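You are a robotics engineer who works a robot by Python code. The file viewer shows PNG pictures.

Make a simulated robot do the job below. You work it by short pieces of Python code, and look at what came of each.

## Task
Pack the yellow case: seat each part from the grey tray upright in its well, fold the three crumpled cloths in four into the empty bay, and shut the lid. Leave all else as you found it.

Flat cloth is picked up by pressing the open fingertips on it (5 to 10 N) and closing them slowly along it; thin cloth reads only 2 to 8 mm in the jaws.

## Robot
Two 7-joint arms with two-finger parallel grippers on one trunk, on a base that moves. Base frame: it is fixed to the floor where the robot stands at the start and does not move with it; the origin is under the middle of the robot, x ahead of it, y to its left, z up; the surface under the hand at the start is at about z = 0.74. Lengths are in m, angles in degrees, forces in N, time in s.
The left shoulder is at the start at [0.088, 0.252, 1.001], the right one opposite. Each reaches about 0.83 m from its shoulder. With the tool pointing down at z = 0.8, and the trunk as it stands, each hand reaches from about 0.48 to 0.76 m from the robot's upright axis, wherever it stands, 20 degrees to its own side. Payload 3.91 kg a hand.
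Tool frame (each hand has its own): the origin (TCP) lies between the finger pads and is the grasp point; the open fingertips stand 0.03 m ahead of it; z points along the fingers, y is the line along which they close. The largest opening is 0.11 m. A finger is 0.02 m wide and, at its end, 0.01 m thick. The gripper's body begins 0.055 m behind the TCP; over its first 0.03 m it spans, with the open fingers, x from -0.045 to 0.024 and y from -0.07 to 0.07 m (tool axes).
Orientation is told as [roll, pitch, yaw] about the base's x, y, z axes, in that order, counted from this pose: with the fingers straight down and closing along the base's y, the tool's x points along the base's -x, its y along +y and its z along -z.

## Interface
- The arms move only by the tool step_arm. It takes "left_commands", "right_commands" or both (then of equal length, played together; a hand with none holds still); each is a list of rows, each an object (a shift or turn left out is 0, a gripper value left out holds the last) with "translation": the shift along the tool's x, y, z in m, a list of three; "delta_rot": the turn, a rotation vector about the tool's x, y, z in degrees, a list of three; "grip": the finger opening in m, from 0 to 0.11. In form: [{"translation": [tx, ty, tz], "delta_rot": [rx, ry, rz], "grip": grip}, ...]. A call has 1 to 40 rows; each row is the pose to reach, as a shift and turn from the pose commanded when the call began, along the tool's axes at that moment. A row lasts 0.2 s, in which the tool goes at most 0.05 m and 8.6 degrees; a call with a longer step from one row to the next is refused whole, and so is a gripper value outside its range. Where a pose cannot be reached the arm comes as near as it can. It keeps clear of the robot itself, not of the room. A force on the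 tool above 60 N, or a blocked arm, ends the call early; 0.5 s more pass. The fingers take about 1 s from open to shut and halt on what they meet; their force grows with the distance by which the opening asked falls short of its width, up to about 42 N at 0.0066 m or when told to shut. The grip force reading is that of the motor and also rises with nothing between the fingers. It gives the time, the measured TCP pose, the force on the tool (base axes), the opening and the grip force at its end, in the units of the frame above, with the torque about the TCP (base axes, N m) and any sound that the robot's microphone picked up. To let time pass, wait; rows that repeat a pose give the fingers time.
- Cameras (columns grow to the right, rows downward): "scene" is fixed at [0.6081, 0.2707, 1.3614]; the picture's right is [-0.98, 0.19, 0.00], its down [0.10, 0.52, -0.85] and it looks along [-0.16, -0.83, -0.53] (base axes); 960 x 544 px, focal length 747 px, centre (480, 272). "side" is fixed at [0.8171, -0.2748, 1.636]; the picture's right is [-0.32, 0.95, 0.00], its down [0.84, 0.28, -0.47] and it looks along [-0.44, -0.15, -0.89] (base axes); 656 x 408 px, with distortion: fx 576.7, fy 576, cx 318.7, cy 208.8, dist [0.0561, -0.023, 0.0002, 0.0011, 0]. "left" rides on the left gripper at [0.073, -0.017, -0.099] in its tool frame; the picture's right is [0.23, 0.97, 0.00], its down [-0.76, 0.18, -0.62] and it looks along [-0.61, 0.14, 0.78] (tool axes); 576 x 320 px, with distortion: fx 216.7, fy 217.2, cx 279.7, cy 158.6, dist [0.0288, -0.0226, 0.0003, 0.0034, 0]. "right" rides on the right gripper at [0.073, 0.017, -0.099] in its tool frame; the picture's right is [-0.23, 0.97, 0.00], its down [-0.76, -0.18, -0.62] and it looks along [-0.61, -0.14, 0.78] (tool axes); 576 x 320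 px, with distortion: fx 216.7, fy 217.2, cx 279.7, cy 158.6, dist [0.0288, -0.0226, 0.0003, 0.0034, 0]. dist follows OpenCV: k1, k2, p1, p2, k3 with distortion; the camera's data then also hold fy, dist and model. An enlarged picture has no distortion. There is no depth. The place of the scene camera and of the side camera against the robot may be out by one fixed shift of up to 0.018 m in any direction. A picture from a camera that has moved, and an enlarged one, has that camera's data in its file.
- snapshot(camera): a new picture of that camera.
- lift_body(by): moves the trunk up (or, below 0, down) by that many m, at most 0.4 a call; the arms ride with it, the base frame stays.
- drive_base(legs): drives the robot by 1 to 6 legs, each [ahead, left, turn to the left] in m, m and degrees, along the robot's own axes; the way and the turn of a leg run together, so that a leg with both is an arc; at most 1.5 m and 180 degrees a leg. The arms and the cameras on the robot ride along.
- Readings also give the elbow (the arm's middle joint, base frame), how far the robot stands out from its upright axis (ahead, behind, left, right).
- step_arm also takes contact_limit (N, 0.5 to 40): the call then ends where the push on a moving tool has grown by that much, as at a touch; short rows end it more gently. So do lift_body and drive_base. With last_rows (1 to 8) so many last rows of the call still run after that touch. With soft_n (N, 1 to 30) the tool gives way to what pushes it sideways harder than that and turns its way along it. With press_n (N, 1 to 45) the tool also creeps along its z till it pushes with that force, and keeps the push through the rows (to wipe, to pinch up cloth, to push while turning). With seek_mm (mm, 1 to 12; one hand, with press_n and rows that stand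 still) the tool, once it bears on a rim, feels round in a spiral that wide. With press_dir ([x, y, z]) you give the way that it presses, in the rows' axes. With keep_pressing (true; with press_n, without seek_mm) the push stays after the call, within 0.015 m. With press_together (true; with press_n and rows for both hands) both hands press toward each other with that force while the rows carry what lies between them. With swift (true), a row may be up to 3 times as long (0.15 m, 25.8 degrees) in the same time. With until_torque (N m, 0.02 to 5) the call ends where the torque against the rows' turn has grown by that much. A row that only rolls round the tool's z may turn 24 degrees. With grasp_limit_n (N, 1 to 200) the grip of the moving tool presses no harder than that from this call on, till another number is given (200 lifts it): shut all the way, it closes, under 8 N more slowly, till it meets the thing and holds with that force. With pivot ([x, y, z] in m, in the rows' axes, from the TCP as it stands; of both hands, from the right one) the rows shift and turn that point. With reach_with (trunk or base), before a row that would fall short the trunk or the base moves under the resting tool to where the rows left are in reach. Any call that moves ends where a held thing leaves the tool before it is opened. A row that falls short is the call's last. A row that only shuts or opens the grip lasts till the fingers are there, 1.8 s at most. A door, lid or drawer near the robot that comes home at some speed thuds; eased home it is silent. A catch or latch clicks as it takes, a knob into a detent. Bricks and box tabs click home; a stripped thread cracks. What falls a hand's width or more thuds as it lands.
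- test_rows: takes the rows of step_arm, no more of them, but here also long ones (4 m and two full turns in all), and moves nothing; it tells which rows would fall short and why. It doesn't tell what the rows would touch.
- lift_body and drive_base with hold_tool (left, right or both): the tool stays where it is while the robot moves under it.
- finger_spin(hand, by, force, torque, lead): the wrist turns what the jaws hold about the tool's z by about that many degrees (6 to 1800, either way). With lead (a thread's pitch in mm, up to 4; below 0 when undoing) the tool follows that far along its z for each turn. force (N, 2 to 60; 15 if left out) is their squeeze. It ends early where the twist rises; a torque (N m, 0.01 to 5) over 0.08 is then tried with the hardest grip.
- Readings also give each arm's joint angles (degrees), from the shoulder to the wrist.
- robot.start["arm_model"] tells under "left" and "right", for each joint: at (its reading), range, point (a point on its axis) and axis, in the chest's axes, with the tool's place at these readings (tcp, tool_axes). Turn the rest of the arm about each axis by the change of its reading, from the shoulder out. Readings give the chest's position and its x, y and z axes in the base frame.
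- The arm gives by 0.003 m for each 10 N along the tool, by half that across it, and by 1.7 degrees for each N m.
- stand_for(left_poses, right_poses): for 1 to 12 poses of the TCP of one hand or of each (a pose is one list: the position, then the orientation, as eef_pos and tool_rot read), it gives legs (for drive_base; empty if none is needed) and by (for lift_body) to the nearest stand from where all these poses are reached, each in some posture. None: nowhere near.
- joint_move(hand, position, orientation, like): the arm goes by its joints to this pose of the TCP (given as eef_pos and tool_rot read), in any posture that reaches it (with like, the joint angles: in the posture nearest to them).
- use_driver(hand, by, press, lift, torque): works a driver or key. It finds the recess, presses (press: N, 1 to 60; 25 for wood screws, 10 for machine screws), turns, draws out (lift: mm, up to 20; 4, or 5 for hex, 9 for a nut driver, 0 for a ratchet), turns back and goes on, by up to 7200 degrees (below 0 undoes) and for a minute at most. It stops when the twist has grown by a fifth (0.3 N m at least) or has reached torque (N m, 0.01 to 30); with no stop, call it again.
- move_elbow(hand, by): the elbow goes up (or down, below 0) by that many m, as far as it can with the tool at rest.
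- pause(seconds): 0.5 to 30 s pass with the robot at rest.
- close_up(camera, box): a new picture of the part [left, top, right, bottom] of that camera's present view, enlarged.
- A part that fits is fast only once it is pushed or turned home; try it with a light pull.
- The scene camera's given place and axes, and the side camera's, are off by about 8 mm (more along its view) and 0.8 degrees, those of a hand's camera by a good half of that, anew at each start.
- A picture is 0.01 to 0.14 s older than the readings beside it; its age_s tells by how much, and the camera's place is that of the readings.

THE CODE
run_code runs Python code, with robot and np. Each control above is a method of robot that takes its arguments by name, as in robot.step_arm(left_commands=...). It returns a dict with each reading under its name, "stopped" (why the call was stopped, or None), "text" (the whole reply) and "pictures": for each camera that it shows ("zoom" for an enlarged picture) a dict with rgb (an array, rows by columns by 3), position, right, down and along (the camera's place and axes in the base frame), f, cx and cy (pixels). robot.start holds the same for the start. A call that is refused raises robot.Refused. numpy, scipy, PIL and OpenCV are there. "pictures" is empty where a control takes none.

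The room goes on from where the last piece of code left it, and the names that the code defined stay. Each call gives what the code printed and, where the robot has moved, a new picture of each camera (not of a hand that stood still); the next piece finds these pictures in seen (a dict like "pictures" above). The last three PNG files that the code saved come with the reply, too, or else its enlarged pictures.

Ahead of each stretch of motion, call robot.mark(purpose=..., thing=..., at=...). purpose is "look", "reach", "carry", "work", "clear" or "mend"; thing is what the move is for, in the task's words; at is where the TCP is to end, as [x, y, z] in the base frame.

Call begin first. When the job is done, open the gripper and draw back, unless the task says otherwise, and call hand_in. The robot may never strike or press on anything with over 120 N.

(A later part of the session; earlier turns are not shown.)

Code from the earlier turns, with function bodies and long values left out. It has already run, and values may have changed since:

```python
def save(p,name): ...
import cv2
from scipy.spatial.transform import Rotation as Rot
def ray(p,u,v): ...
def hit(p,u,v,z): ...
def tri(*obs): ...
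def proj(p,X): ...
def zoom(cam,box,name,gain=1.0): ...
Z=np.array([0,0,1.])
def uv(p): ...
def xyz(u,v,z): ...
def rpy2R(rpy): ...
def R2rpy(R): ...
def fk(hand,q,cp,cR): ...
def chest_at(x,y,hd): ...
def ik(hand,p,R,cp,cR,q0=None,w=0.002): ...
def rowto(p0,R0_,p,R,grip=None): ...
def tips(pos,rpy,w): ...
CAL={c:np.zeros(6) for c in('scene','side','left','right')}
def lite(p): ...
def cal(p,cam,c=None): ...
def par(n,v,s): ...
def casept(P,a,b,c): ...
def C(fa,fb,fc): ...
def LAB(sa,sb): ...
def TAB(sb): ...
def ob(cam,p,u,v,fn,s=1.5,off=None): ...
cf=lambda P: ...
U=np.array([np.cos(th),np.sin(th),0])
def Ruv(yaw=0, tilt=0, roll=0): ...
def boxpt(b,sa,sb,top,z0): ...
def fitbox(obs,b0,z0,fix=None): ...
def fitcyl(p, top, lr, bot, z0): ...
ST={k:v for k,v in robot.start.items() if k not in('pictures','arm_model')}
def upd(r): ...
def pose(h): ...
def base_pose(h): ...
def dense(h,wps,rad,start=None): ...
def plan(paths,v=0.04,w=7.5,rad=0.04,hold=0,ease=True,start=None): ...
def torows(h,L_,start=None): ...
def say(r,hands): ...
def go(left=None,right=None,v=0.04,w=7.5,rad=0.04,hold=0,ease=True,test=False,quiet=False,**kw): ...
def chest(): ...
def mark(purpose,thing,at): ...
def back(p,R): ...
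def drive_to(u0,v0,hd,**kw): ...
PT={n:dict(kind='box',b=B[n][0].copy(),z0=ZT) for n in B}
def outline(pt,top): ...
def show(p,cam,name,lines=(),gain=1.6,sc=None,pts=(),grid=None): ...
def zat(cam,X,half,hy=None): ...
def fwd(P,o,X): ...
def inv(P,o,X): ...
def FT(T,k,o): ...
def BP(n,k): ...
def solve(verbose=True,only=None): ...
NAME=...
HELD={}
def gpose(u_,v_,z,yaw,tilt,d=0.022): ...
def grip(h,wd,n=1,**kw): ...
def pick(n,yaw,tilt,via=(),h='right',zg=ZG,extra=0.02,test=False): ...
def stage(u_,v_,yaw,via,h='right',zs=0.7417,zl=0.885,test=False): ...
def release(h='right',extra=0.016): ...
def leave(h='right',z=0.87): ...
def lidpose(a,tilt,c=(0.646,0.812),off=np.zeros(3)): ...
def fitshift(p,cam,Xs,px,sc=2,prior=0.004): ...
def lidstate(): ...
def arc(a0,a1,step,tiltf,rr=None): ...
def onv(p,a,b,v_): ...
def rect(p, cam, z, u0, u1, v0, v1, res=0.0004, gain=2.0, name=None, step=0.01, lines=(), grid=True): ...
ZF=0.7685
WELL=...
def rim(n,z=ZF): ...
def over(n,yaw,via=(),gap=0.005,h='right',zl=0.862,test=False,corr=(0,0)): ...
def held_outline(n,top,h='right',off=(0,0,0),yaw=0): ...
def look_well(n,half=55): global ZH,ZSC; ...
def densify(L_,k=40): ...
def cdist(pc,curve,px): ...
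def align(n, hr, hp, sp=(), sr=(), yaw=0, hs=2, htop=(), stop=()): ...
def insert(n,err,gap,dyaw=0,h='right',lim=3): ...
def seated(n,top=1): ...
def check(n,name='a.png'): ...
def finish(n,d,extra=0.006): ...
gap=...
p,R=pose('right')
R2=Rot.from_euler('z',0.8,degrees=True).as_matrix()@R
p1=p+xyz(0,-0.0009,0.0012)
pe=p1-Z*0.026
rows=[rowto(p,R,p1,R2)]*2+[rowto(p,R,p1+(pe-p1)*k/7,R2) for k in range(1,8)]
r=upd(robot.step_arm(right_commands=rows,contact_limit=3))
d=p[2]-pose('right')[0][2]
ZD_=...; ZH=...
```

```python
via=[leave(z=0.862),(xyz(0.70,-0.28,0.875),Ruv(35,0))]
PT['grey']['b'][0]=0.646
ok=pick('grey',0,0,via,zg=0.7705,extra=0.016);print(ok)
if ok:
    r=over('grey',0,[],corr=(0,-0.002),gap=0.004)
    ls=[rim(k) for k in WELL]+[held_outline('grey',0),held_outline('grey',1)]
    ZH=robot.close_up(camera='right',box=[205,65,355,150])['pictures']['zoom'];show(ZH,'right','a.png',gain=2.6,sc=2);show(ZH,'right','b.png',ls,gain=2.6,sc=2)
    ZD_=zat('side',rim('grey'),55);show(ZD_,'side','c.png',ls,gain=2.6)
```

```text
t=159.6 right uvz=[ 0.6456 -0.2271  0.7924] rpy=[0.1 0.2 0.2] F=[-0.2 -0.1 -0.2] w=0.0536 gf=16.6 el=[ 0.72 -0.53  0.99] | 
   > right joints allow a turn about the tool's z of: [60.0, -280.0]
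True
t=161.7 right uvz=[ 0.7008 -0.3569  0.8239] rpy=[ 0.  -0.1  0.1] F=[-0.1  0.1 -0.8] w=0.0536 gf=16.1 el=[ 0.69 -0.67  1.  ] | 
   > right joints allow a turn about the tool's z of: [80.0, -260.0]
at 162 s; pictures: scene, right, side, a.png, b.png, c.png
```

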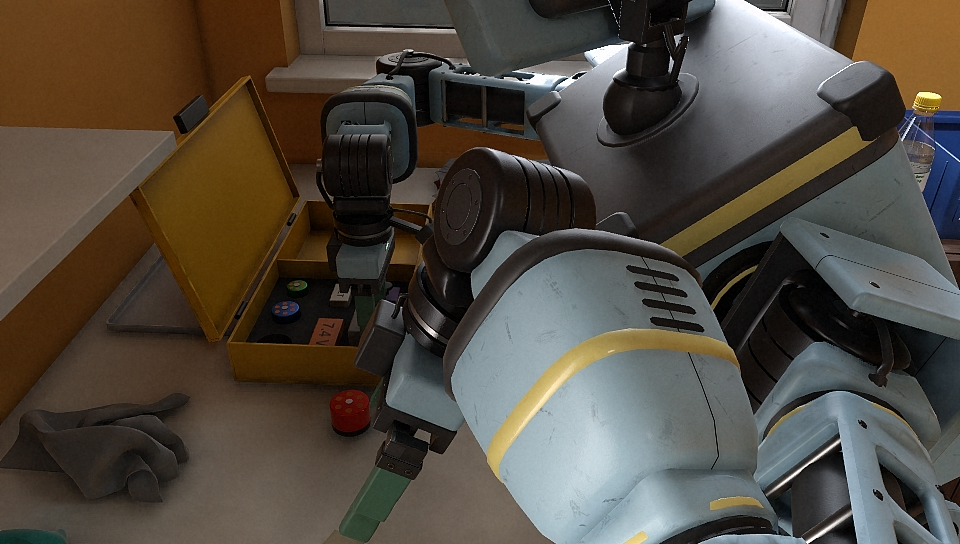

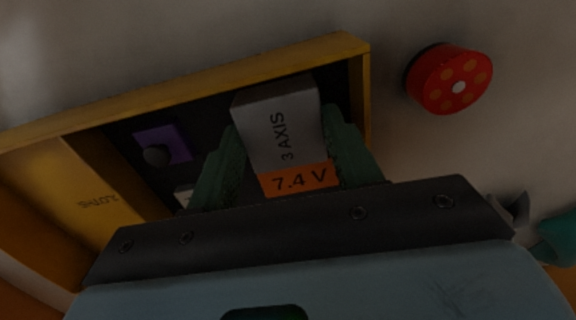

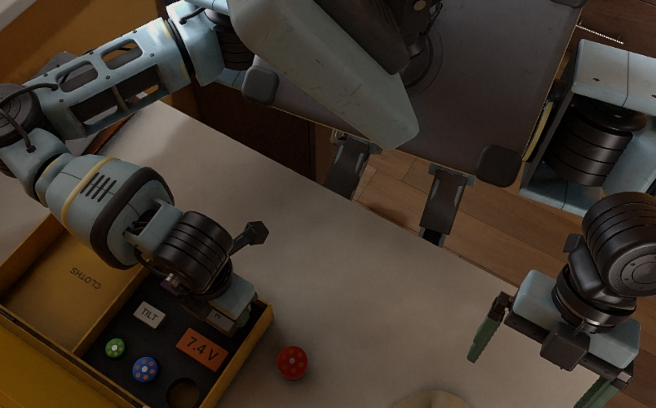

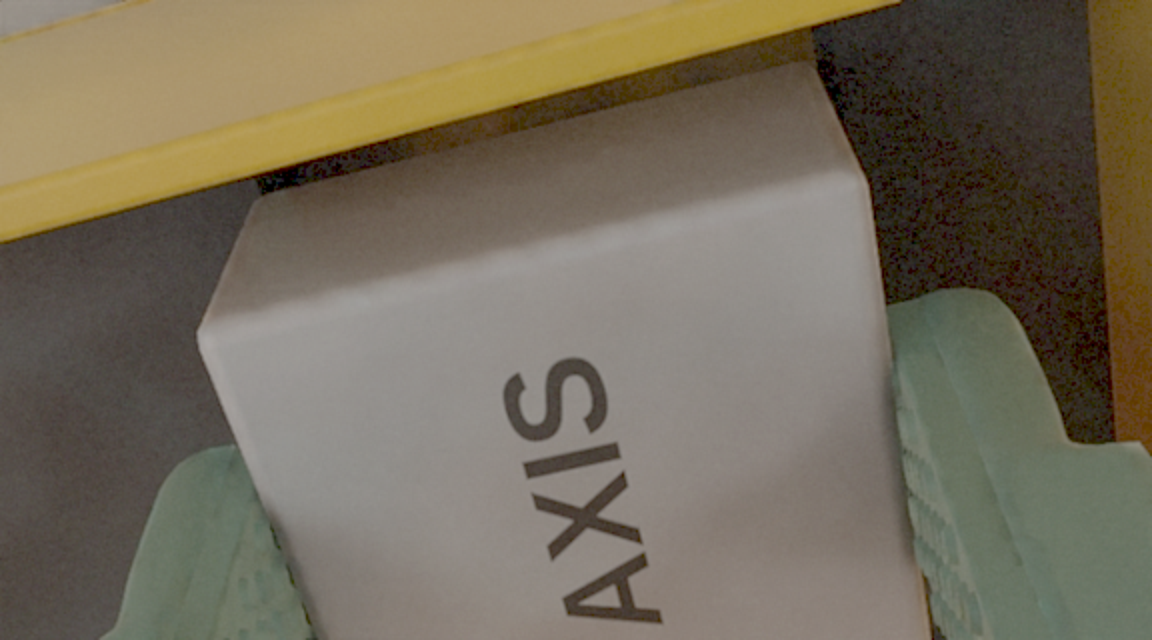

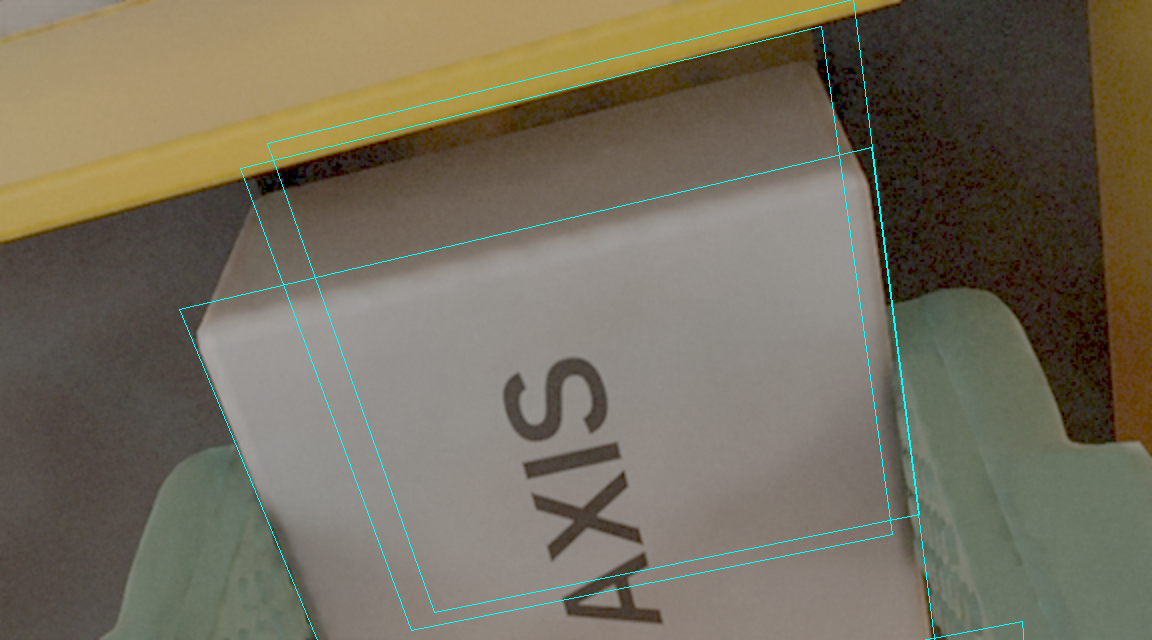

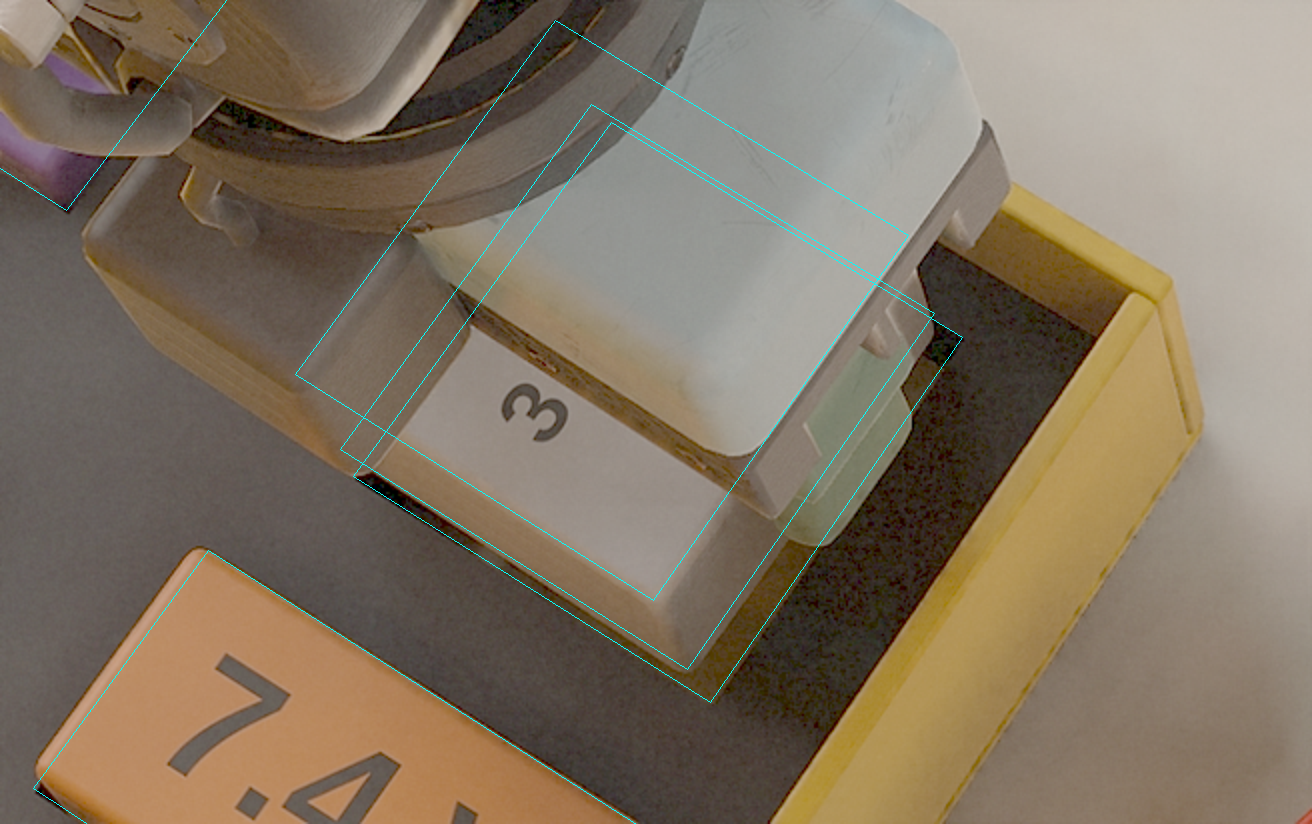

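```python
def avgzoom(cam,box,n=6):
    ps=[robot.close_up(camera=cam,box=box)['pictures']['zoom'] for _ in range(n)]
    p=dict(ps[0]);p['rgb']=np.mean([np.asarray(q['rgb'],float) for q in ps],0);return p
def stretch(p,lo=2,hi=70):
    im=cv2.GaussianBlur(np.asarray(p['rgb'],np.float32),(0,0),0.8);a,b=np.percentile(im,[lo,hi]);q=dict(p);q['rgb']=((im-a)/(b-a)).clip(0,1)*255;return q
ZH=avgzoom('right',[205,55,355,140],3);show(stretch(ZH,0.2,50),'right','a.png',gain=1.5)
show(stretch(ZD_,0.2,60),'side','b.png',gain=1.5)
```

```text
at 162 s; pictures: a.png, b.png
```

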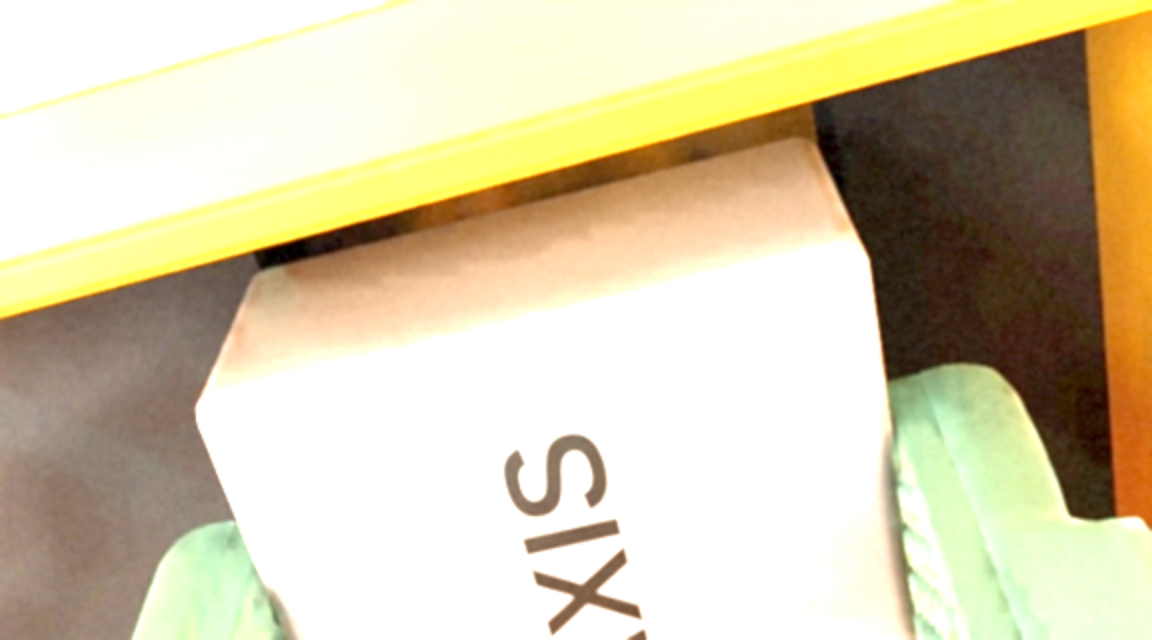

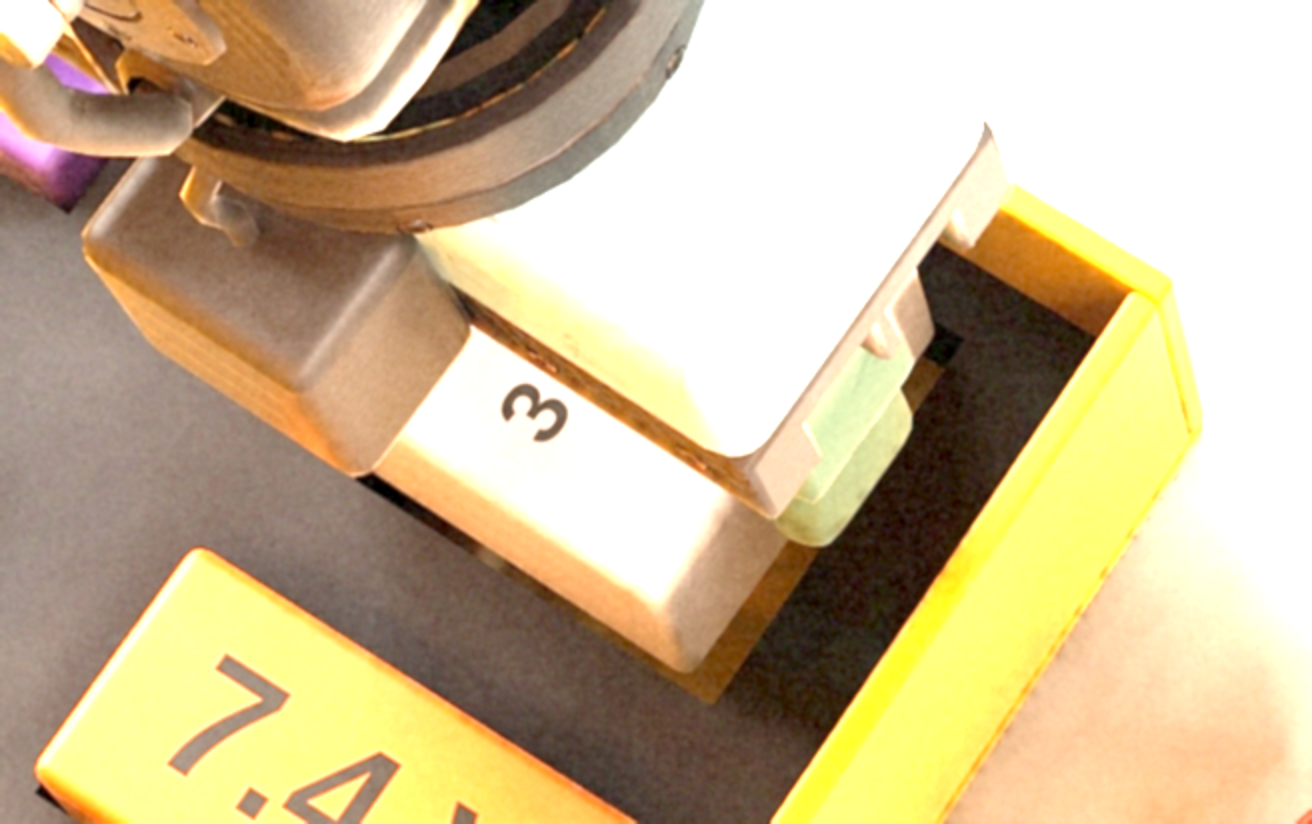

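```python
def align2(n,hr,hp,zf,cam,fs,sp=(),sr=(),hs=2,htop=(),stop=()):
    global ZSC
    keep=CAL['scene'];CAL['scene']=CAL[cam];ZSC=zf;f=lambda a:((np.array(a,float).reshape(-1,2)+.5)/fs-.5)
    try: return align(n,hr,hp,f(sp),f(sr),hs=hs,htop=htop,stop=f(stop))
    finally: CAL['scene']=keep
err,gap,dy=align2('grey',[(255,255),(259,267),(832,110),(838,150)],[(300,260),(540,199),(780,142)],ZD_,'side',2,[(400,490),(520,569),(660,662),(715,642),(770,560)],[(380,493),(690,692),(740,664),(800,573),(950,358)],htop=[(215,465),(260,570),(880,330),(905,570)])
def insert(n,err,gap,dyaw=0,h='right',lim=3):
    p,R=pose(h);R2=Rot.from_euler('z',-dyaw,degrees=True).as_matrix()@R
    p1=p-xyz(err[0],err[1],max(0,gap-0.0035));pe=p1.copy();pe[2]=p[2]-gap-0.026
    mark('carry',NAME[n],pe+Z*0.007)
    rows=[rowto(p,R,p1,R2),rowto(p,R,p1-Z*0.001,R2)]+[rowto(p,R,p1+(pe-p1)*k/8,R2) for k in range(1,9)]
    r=upd(robot.step_arm(**{h+'_commands':rows},contact_limit=lim));say(r,[h])
    d=p[2]-pose(h)[0][2]-gap;print('depth in well',round(d,4),'aim',uv(p1)[:2]);return d
if np.abs(err).max()<0.003:
    d=insert('grey',err,gap,dy if abs(dy)>0.4 else 0)
    if d>0.01: release(extra=0.006)
    ZD_=zat('side',rim('grey'),55);show(ZD_,'side','a.png',[seated('grey')],gain=2.6)
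```

```text
cam shift [ 0.0026 -0.0023 -0.0007] part shift [ 0.0005  0.0017 -0.0009] yaw -0.61 max res 2.39 | part minus well [ 0.    -0.001] gap 0.0037
t=164.2 STOPPED: stopped in row 10 (right hand): the force on the tool changed by as much as was asked; the commanded pose now lies on the row's line, as far along as the tool got | right uvz=[ 0.701  -0.3549  0.8008] rpy=[ 0.  -0.1  0.6] F=[0.6 0.7 0.2] w=0.0536 gf=16.0 el=[ 0.69 -0.66  0.99] | 
   > right joints allow a turn about the tool's z of: [80.0, -260.0] / stopped in row 10 (right hand): the force on the tool changed by as much as was asked; the commanded pose now lies on the row's line, as far along as the tool got
depth in well 0.0194 aim [ 0.7007 -0.3559]
at 165 s; pictures: scene, right, side, a.png
```

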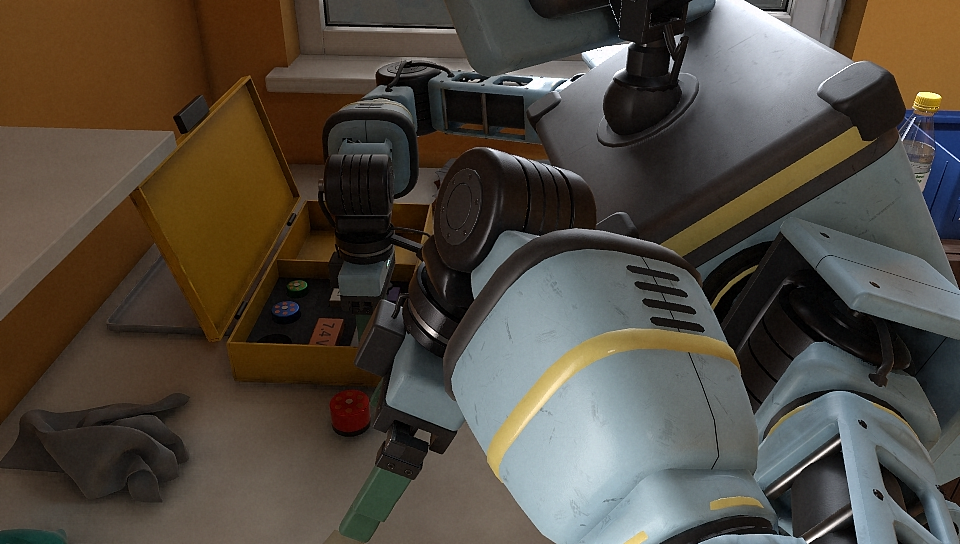

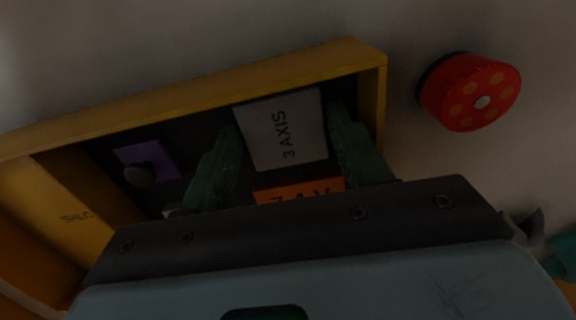

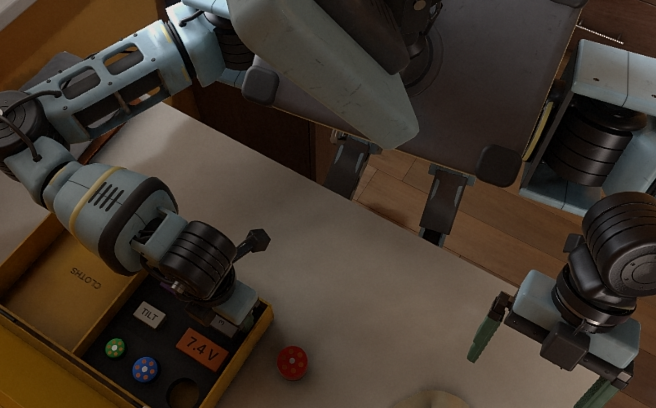

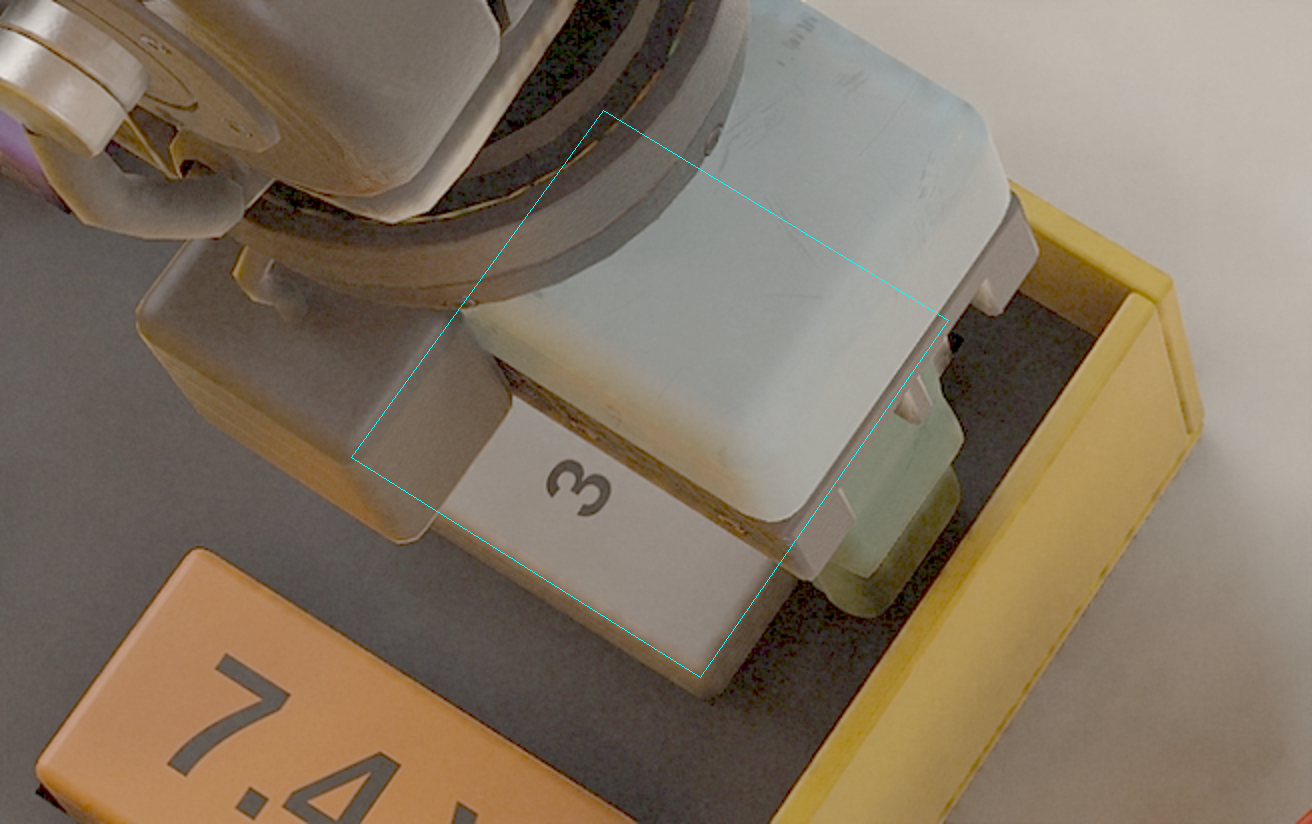

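```python
via=[leave(z=0.86)]
PT['red']['b'][:2]=[0.7095,-0.2355]
ok=pick('red',41,10,via,zg=0.7735,extra=0.016);print(ok)
if ok:
    r=over('red',41,[],corr=(0,-0.0007),gap=0.004)
    look_well('red',60)
```

```text
t=168.8 right uvz=[ 0.7065 -0.2373  0.7946] rpy=[ -0.1 -10.   40.8] F=[ 0.   0.  -0.3] w=0.0441 gf=16.1 el=[ 0.72 -0.57  0.98] | 
   > right joints allow a turn about the tool's z of: [120.0, -230.0]
True
t=171.2 right uvz=[ 0.8262 -0.3458  0.8263] rpy=[ -0.2 -10.   40.8] F=[-0.   0.1 -1.7] w=0.0441 gf=15.5 el=[ 0.69 -0.66  1.  ] | 
   > right joints allow a turn about the tool's z of: [140.0, -200.0]
at 171 s; pictures: scene, right, side, a.png, b.png, c.png
```

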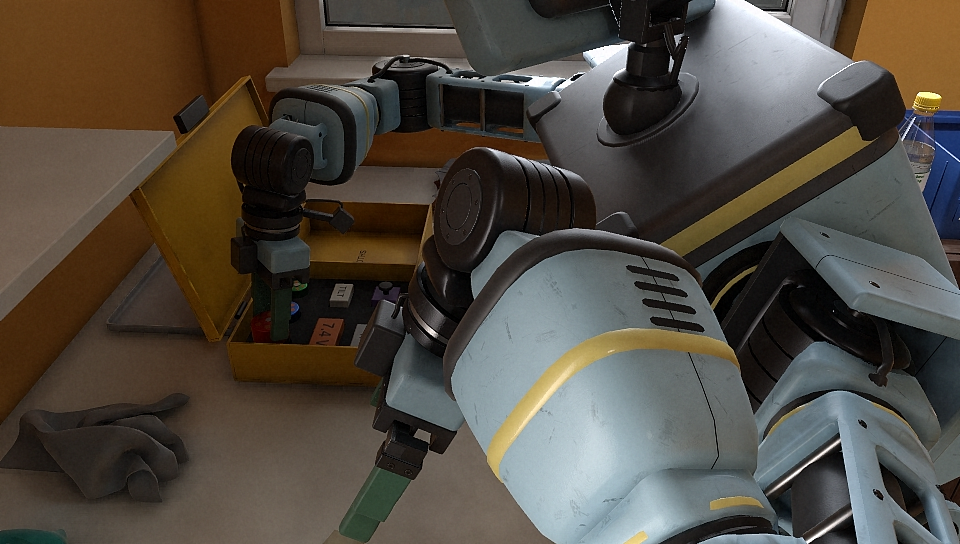

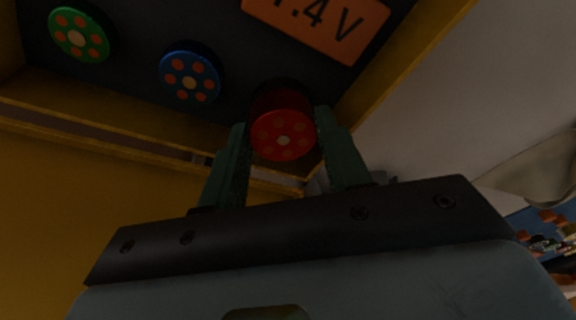

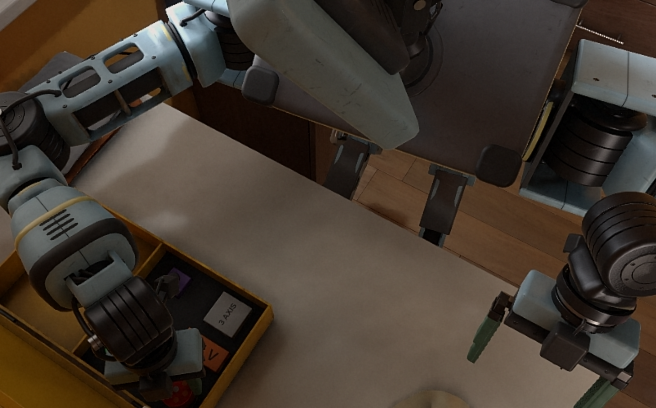

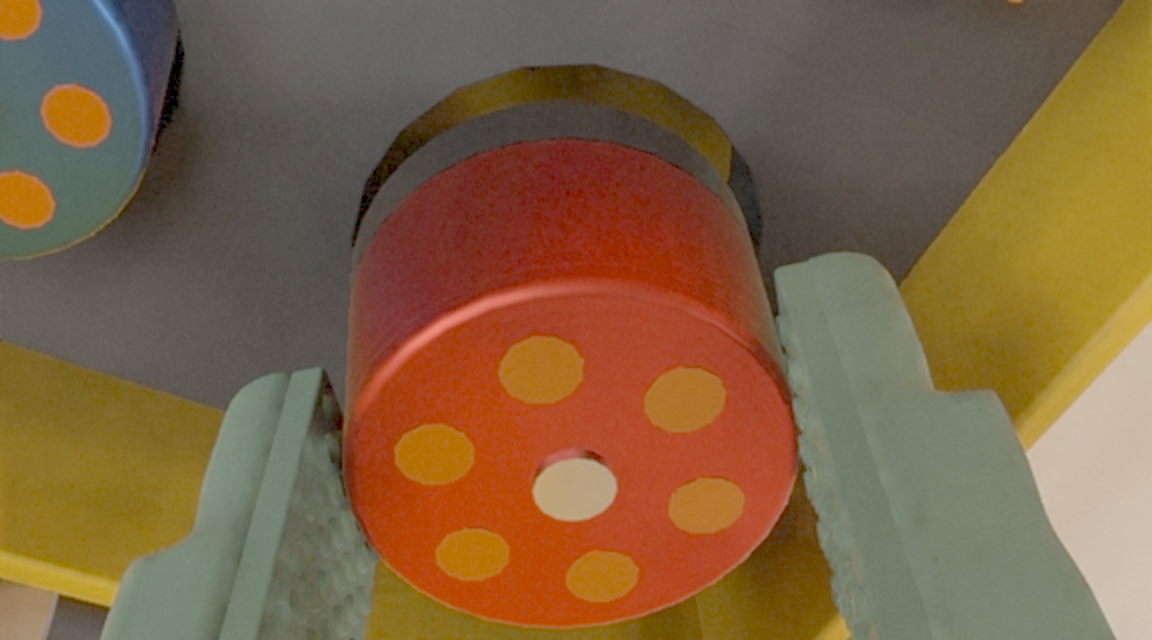

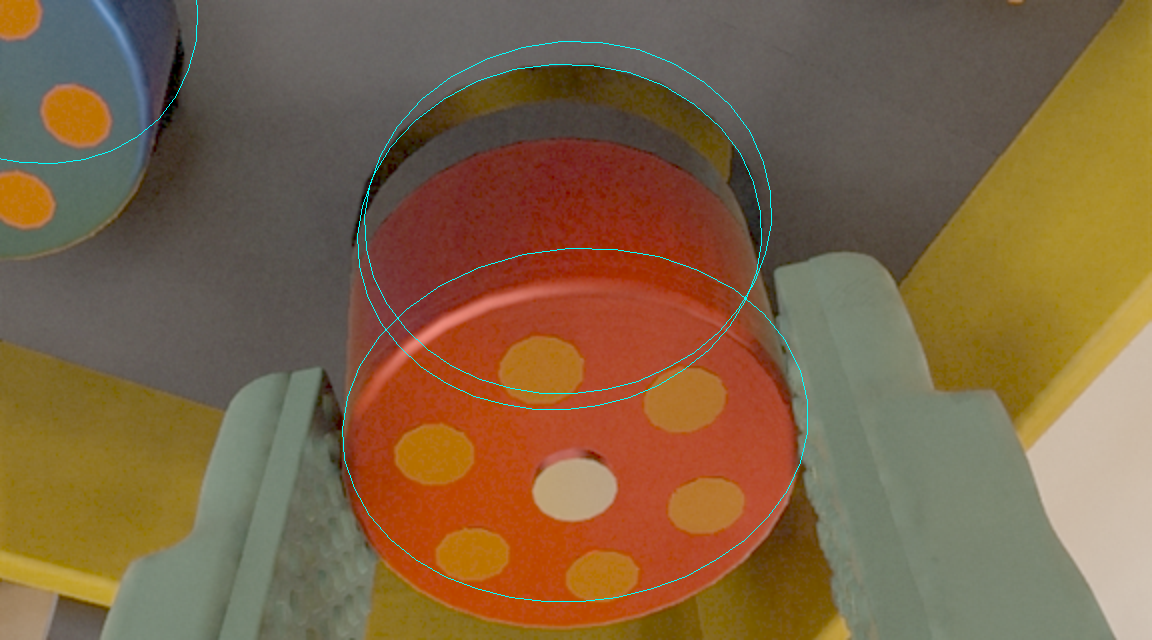

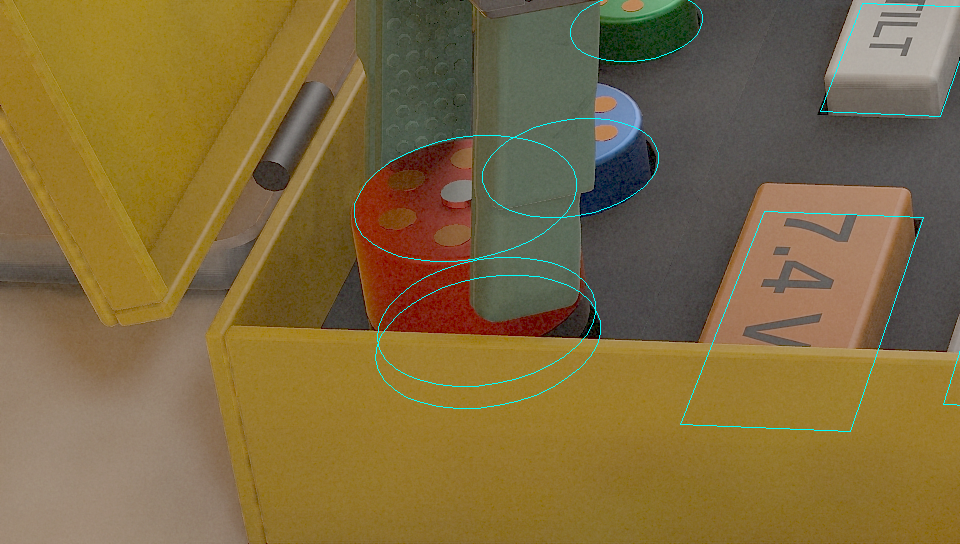

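```python
PT['red']['b'][5]=0.031
err,gap,dy=align('red',[(353,235),(398,133),(458,88),(560,64),(660,84),(733,144),(762,220)],[(375,200),(440,137),(560,100),(660,125),(728,188)],[(586,322),(575,337),(590,305)],[(599,325),(597,312)],htop=[(345,470),(420,597),(560,629),(700,596),(790,490)],stop=[(353,212),(400,157),(450,141)])
g=uv(pose('right')[0]+0.022*pose('right')[1][:,2]);o=(*(err+np.array(WELL['red'][:2])-g[:2]),gap-(g[2]-HELD['right']['dz']-ZF))
ZD_=zat('side',rim('red')-U*0.02,55);show(ZD_,'side','a.png',[rim('red'),held_outline('red',0,off=o),held_outline('red',1,off=o)],gain=2.6)
```

```text
cam shift [ 0.002  -0.0003  0.0013] part shift [0.0008 0.0011 0.0012] yaw -0.0 max res 3.28 | part minus well [ 0.0009 -0.0002] gap 0.0055
at 171 s; pictures: a.png
```

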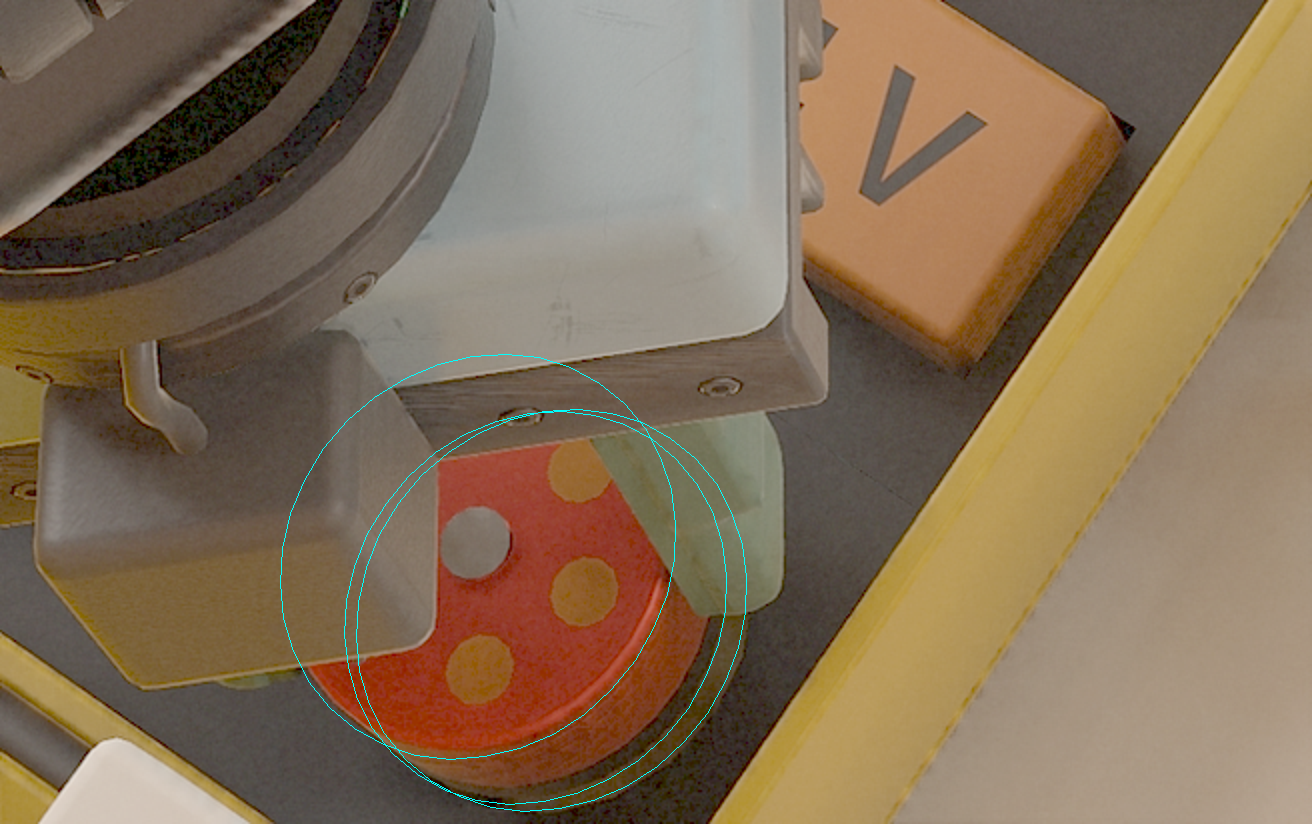

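```python
d=insert('red',np.array([0.001,-0.0004]),gap);finish('red',d,0.005)
```

```text
t=173.6 STOPPED: stopped in row 10 (right hand): the force on the tool changed by as much as was asked; the commanded pose now lies on the row's line, as far along as the tool got | right uvz=[ 0.8252 -0.3451  0.8037] rpy=[ -0.1 -10.   41. ] F=[-0.1 -0.1 -1.1] w=0.0441 gf=16.3 el=[ 0.69 -0.66  0.99] | 
   > right joints allow a turn about the tool's z of: [140.0, -200.0] / stopped in row 10 (right hand): the force on the tool changed by as much as was asked; the commanded pose now lies on the row's line, as far along as the tool got
depth in well 0.0171 aim [ 0.8252 -0.3454]
at 174 s; pictures: scene, right, side, a.png
```

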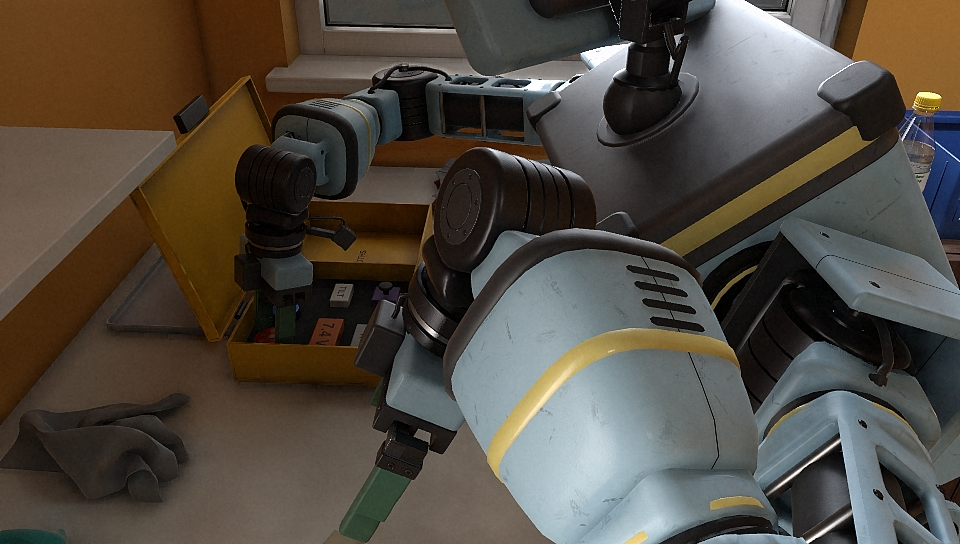

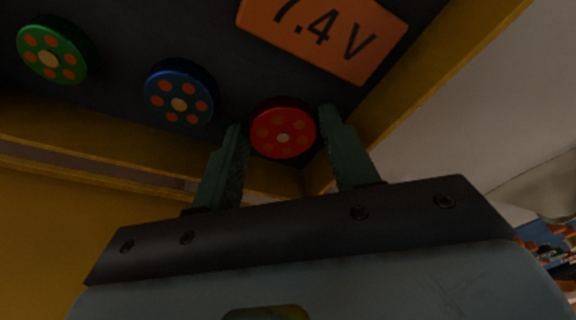

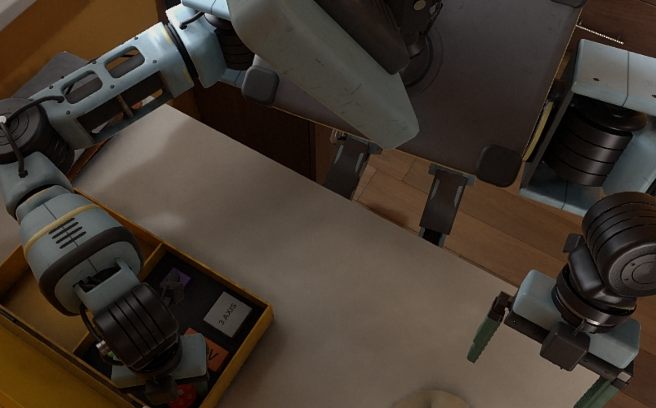

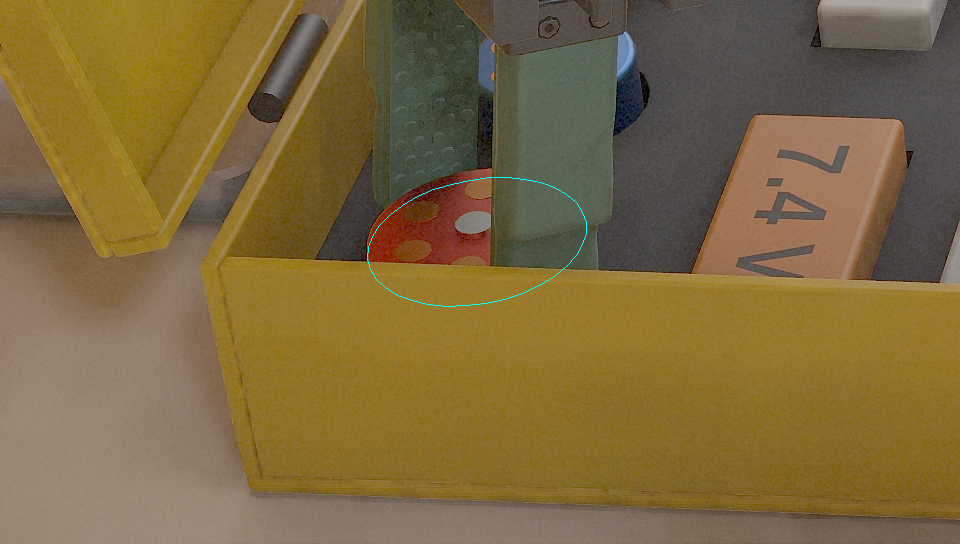

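```python
wps=[leave(z=0.865)+(0.05,),(xyz(0.76,-0.27,0.92),Ruv(50,8),0.05),(xyz(0.72,-0.17,0.93),Ruv(65,5),0.05)]
r=go(right=wps,test=True)
if 'every row' in r['text']:
    mark('reach','beige cloth',xyz(0.72,-0.17,0.93))
    go(right=wps,v=[0.025,0.04,0.04])
    ZW1=zoom('side',[70,255,260,408],'a.png',2.2);ZW2=zoom('scene',[240,260,400,350],'b.png',2.2)
    ZB1=robot.close_up(camera='right',box=[100,0,476,210])['pictures']['zoom'];show(ZB1,'right','c.png')
```

```text
9 rows: every row is in reach
t=176.6 right uvz=[ 0.7197 -0.1695  0.9303] rpy=[-0.1 -5.  65. ] F=[-0.1 -0.2 -0.4] w=0.0502 gf=0.1 el=[ 0.72 -0.49  1.06] | 
   > right joints allow a turn about the tool's z of: [140.0, -200.0]
at 177 s; pictures: scene, right, side, a.png, b.png, c.png
```

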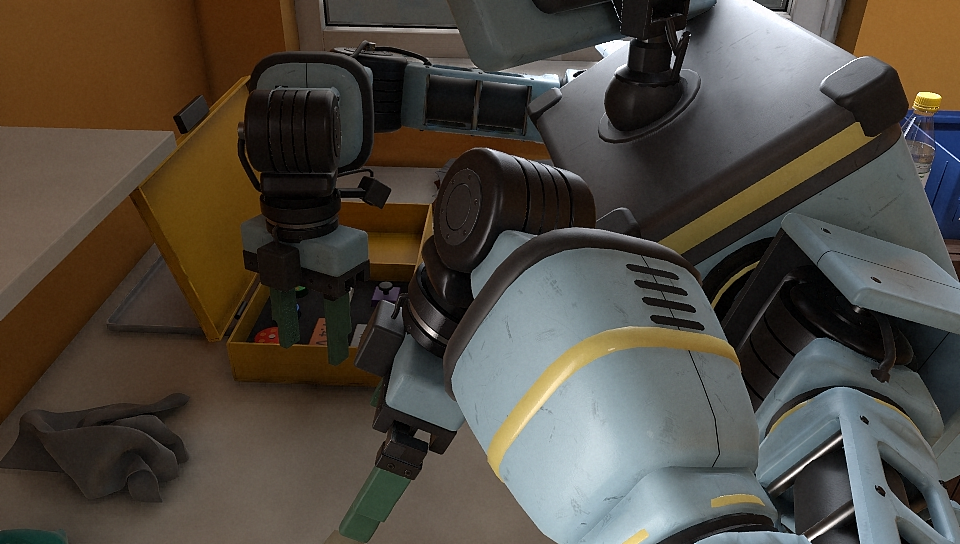

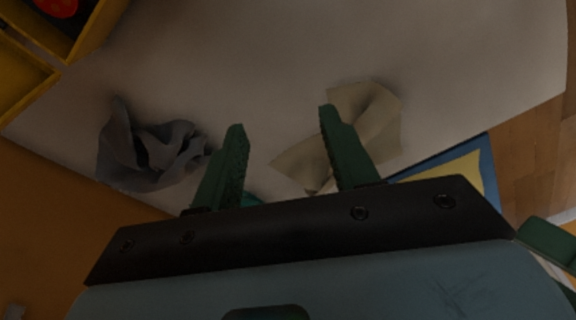

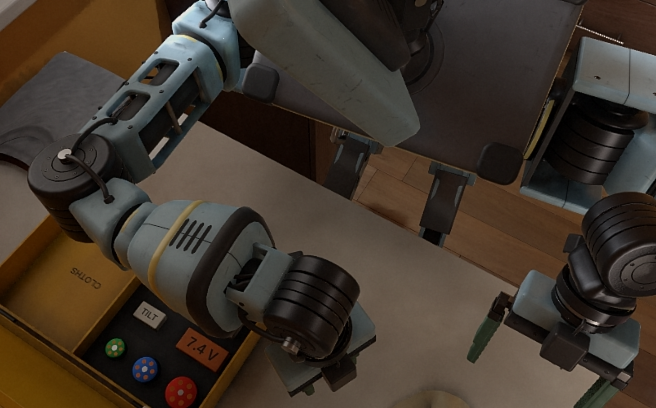

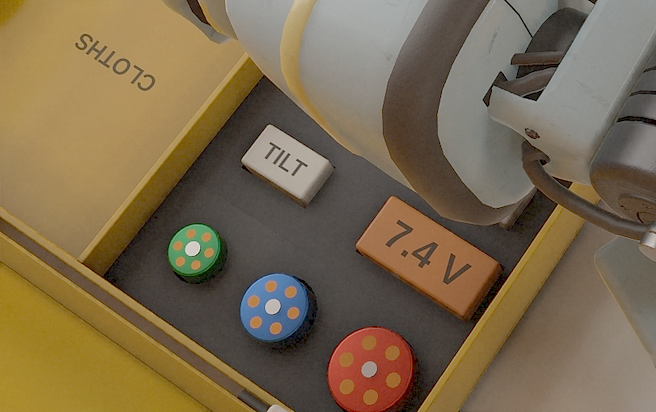

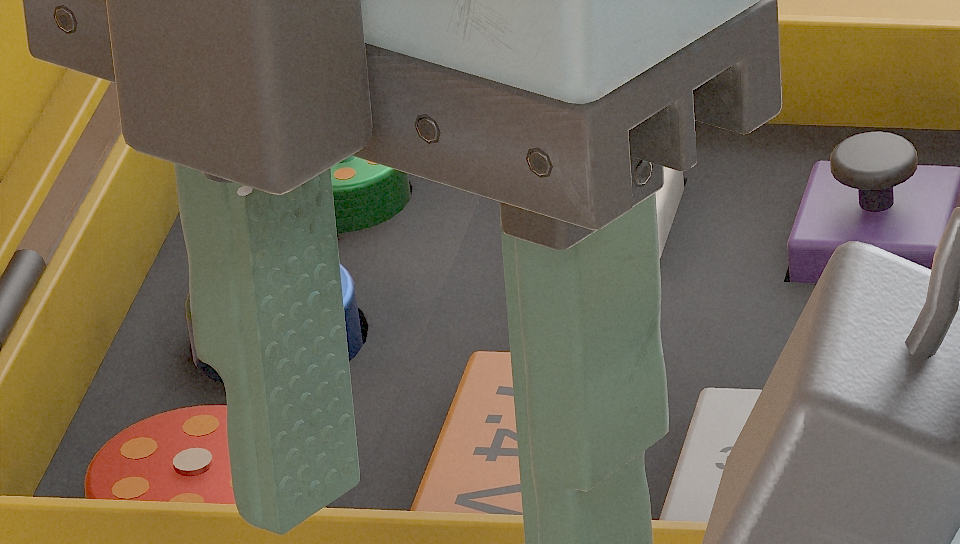

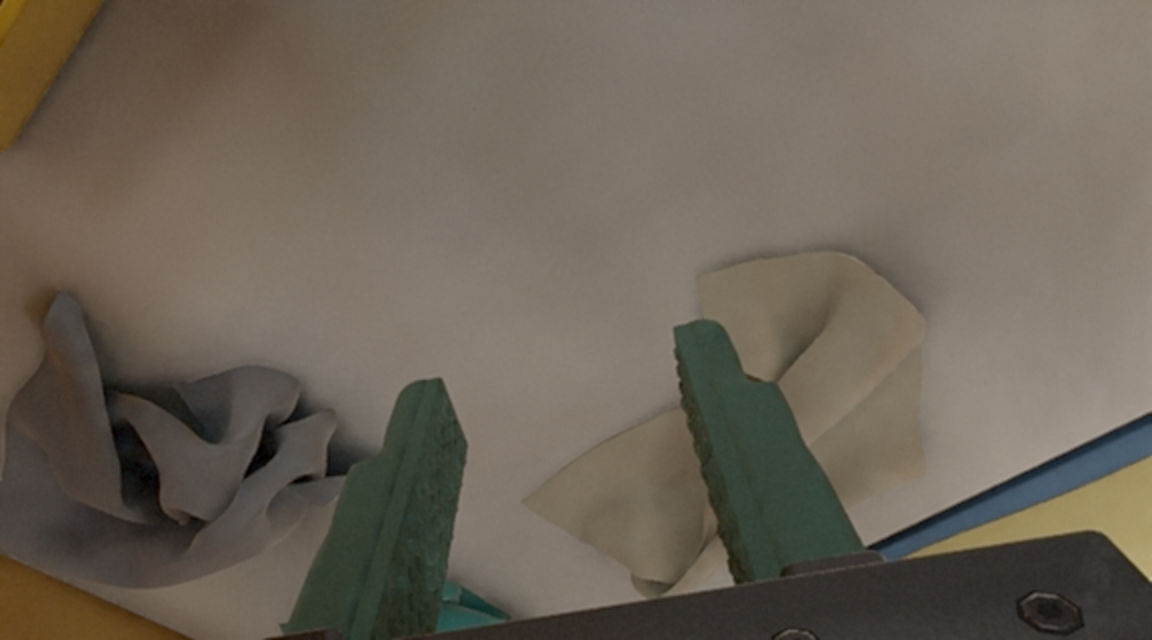

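```python
w1=cal(ZW1,'side');w2=cal(ZW2,'scene')
X,e=tri((w1,369,369),(w2,192,459));print('red nub',uv(X),e)
ZB2=robot.close_up(camera='left',box=[150,0,400,130])['pictures']['zoom'];show(ZB2,'left','a.png')
ZB3=robot.close_up(camera='right',box=[255,70,425,200])['pictures']['zoom'];show(ZB3,'right','b.png')
ZB4=robot.close_up(camera='side',box=[360,360,510,408])['pictures']['zoom'];show(ZB4,'side','c.png')
```

```text
red nub [ 0.8287 -0.342   0.7818] [0.0003, 0.0003]
at 177 s; pictures: a.png, b.png, c.png
```

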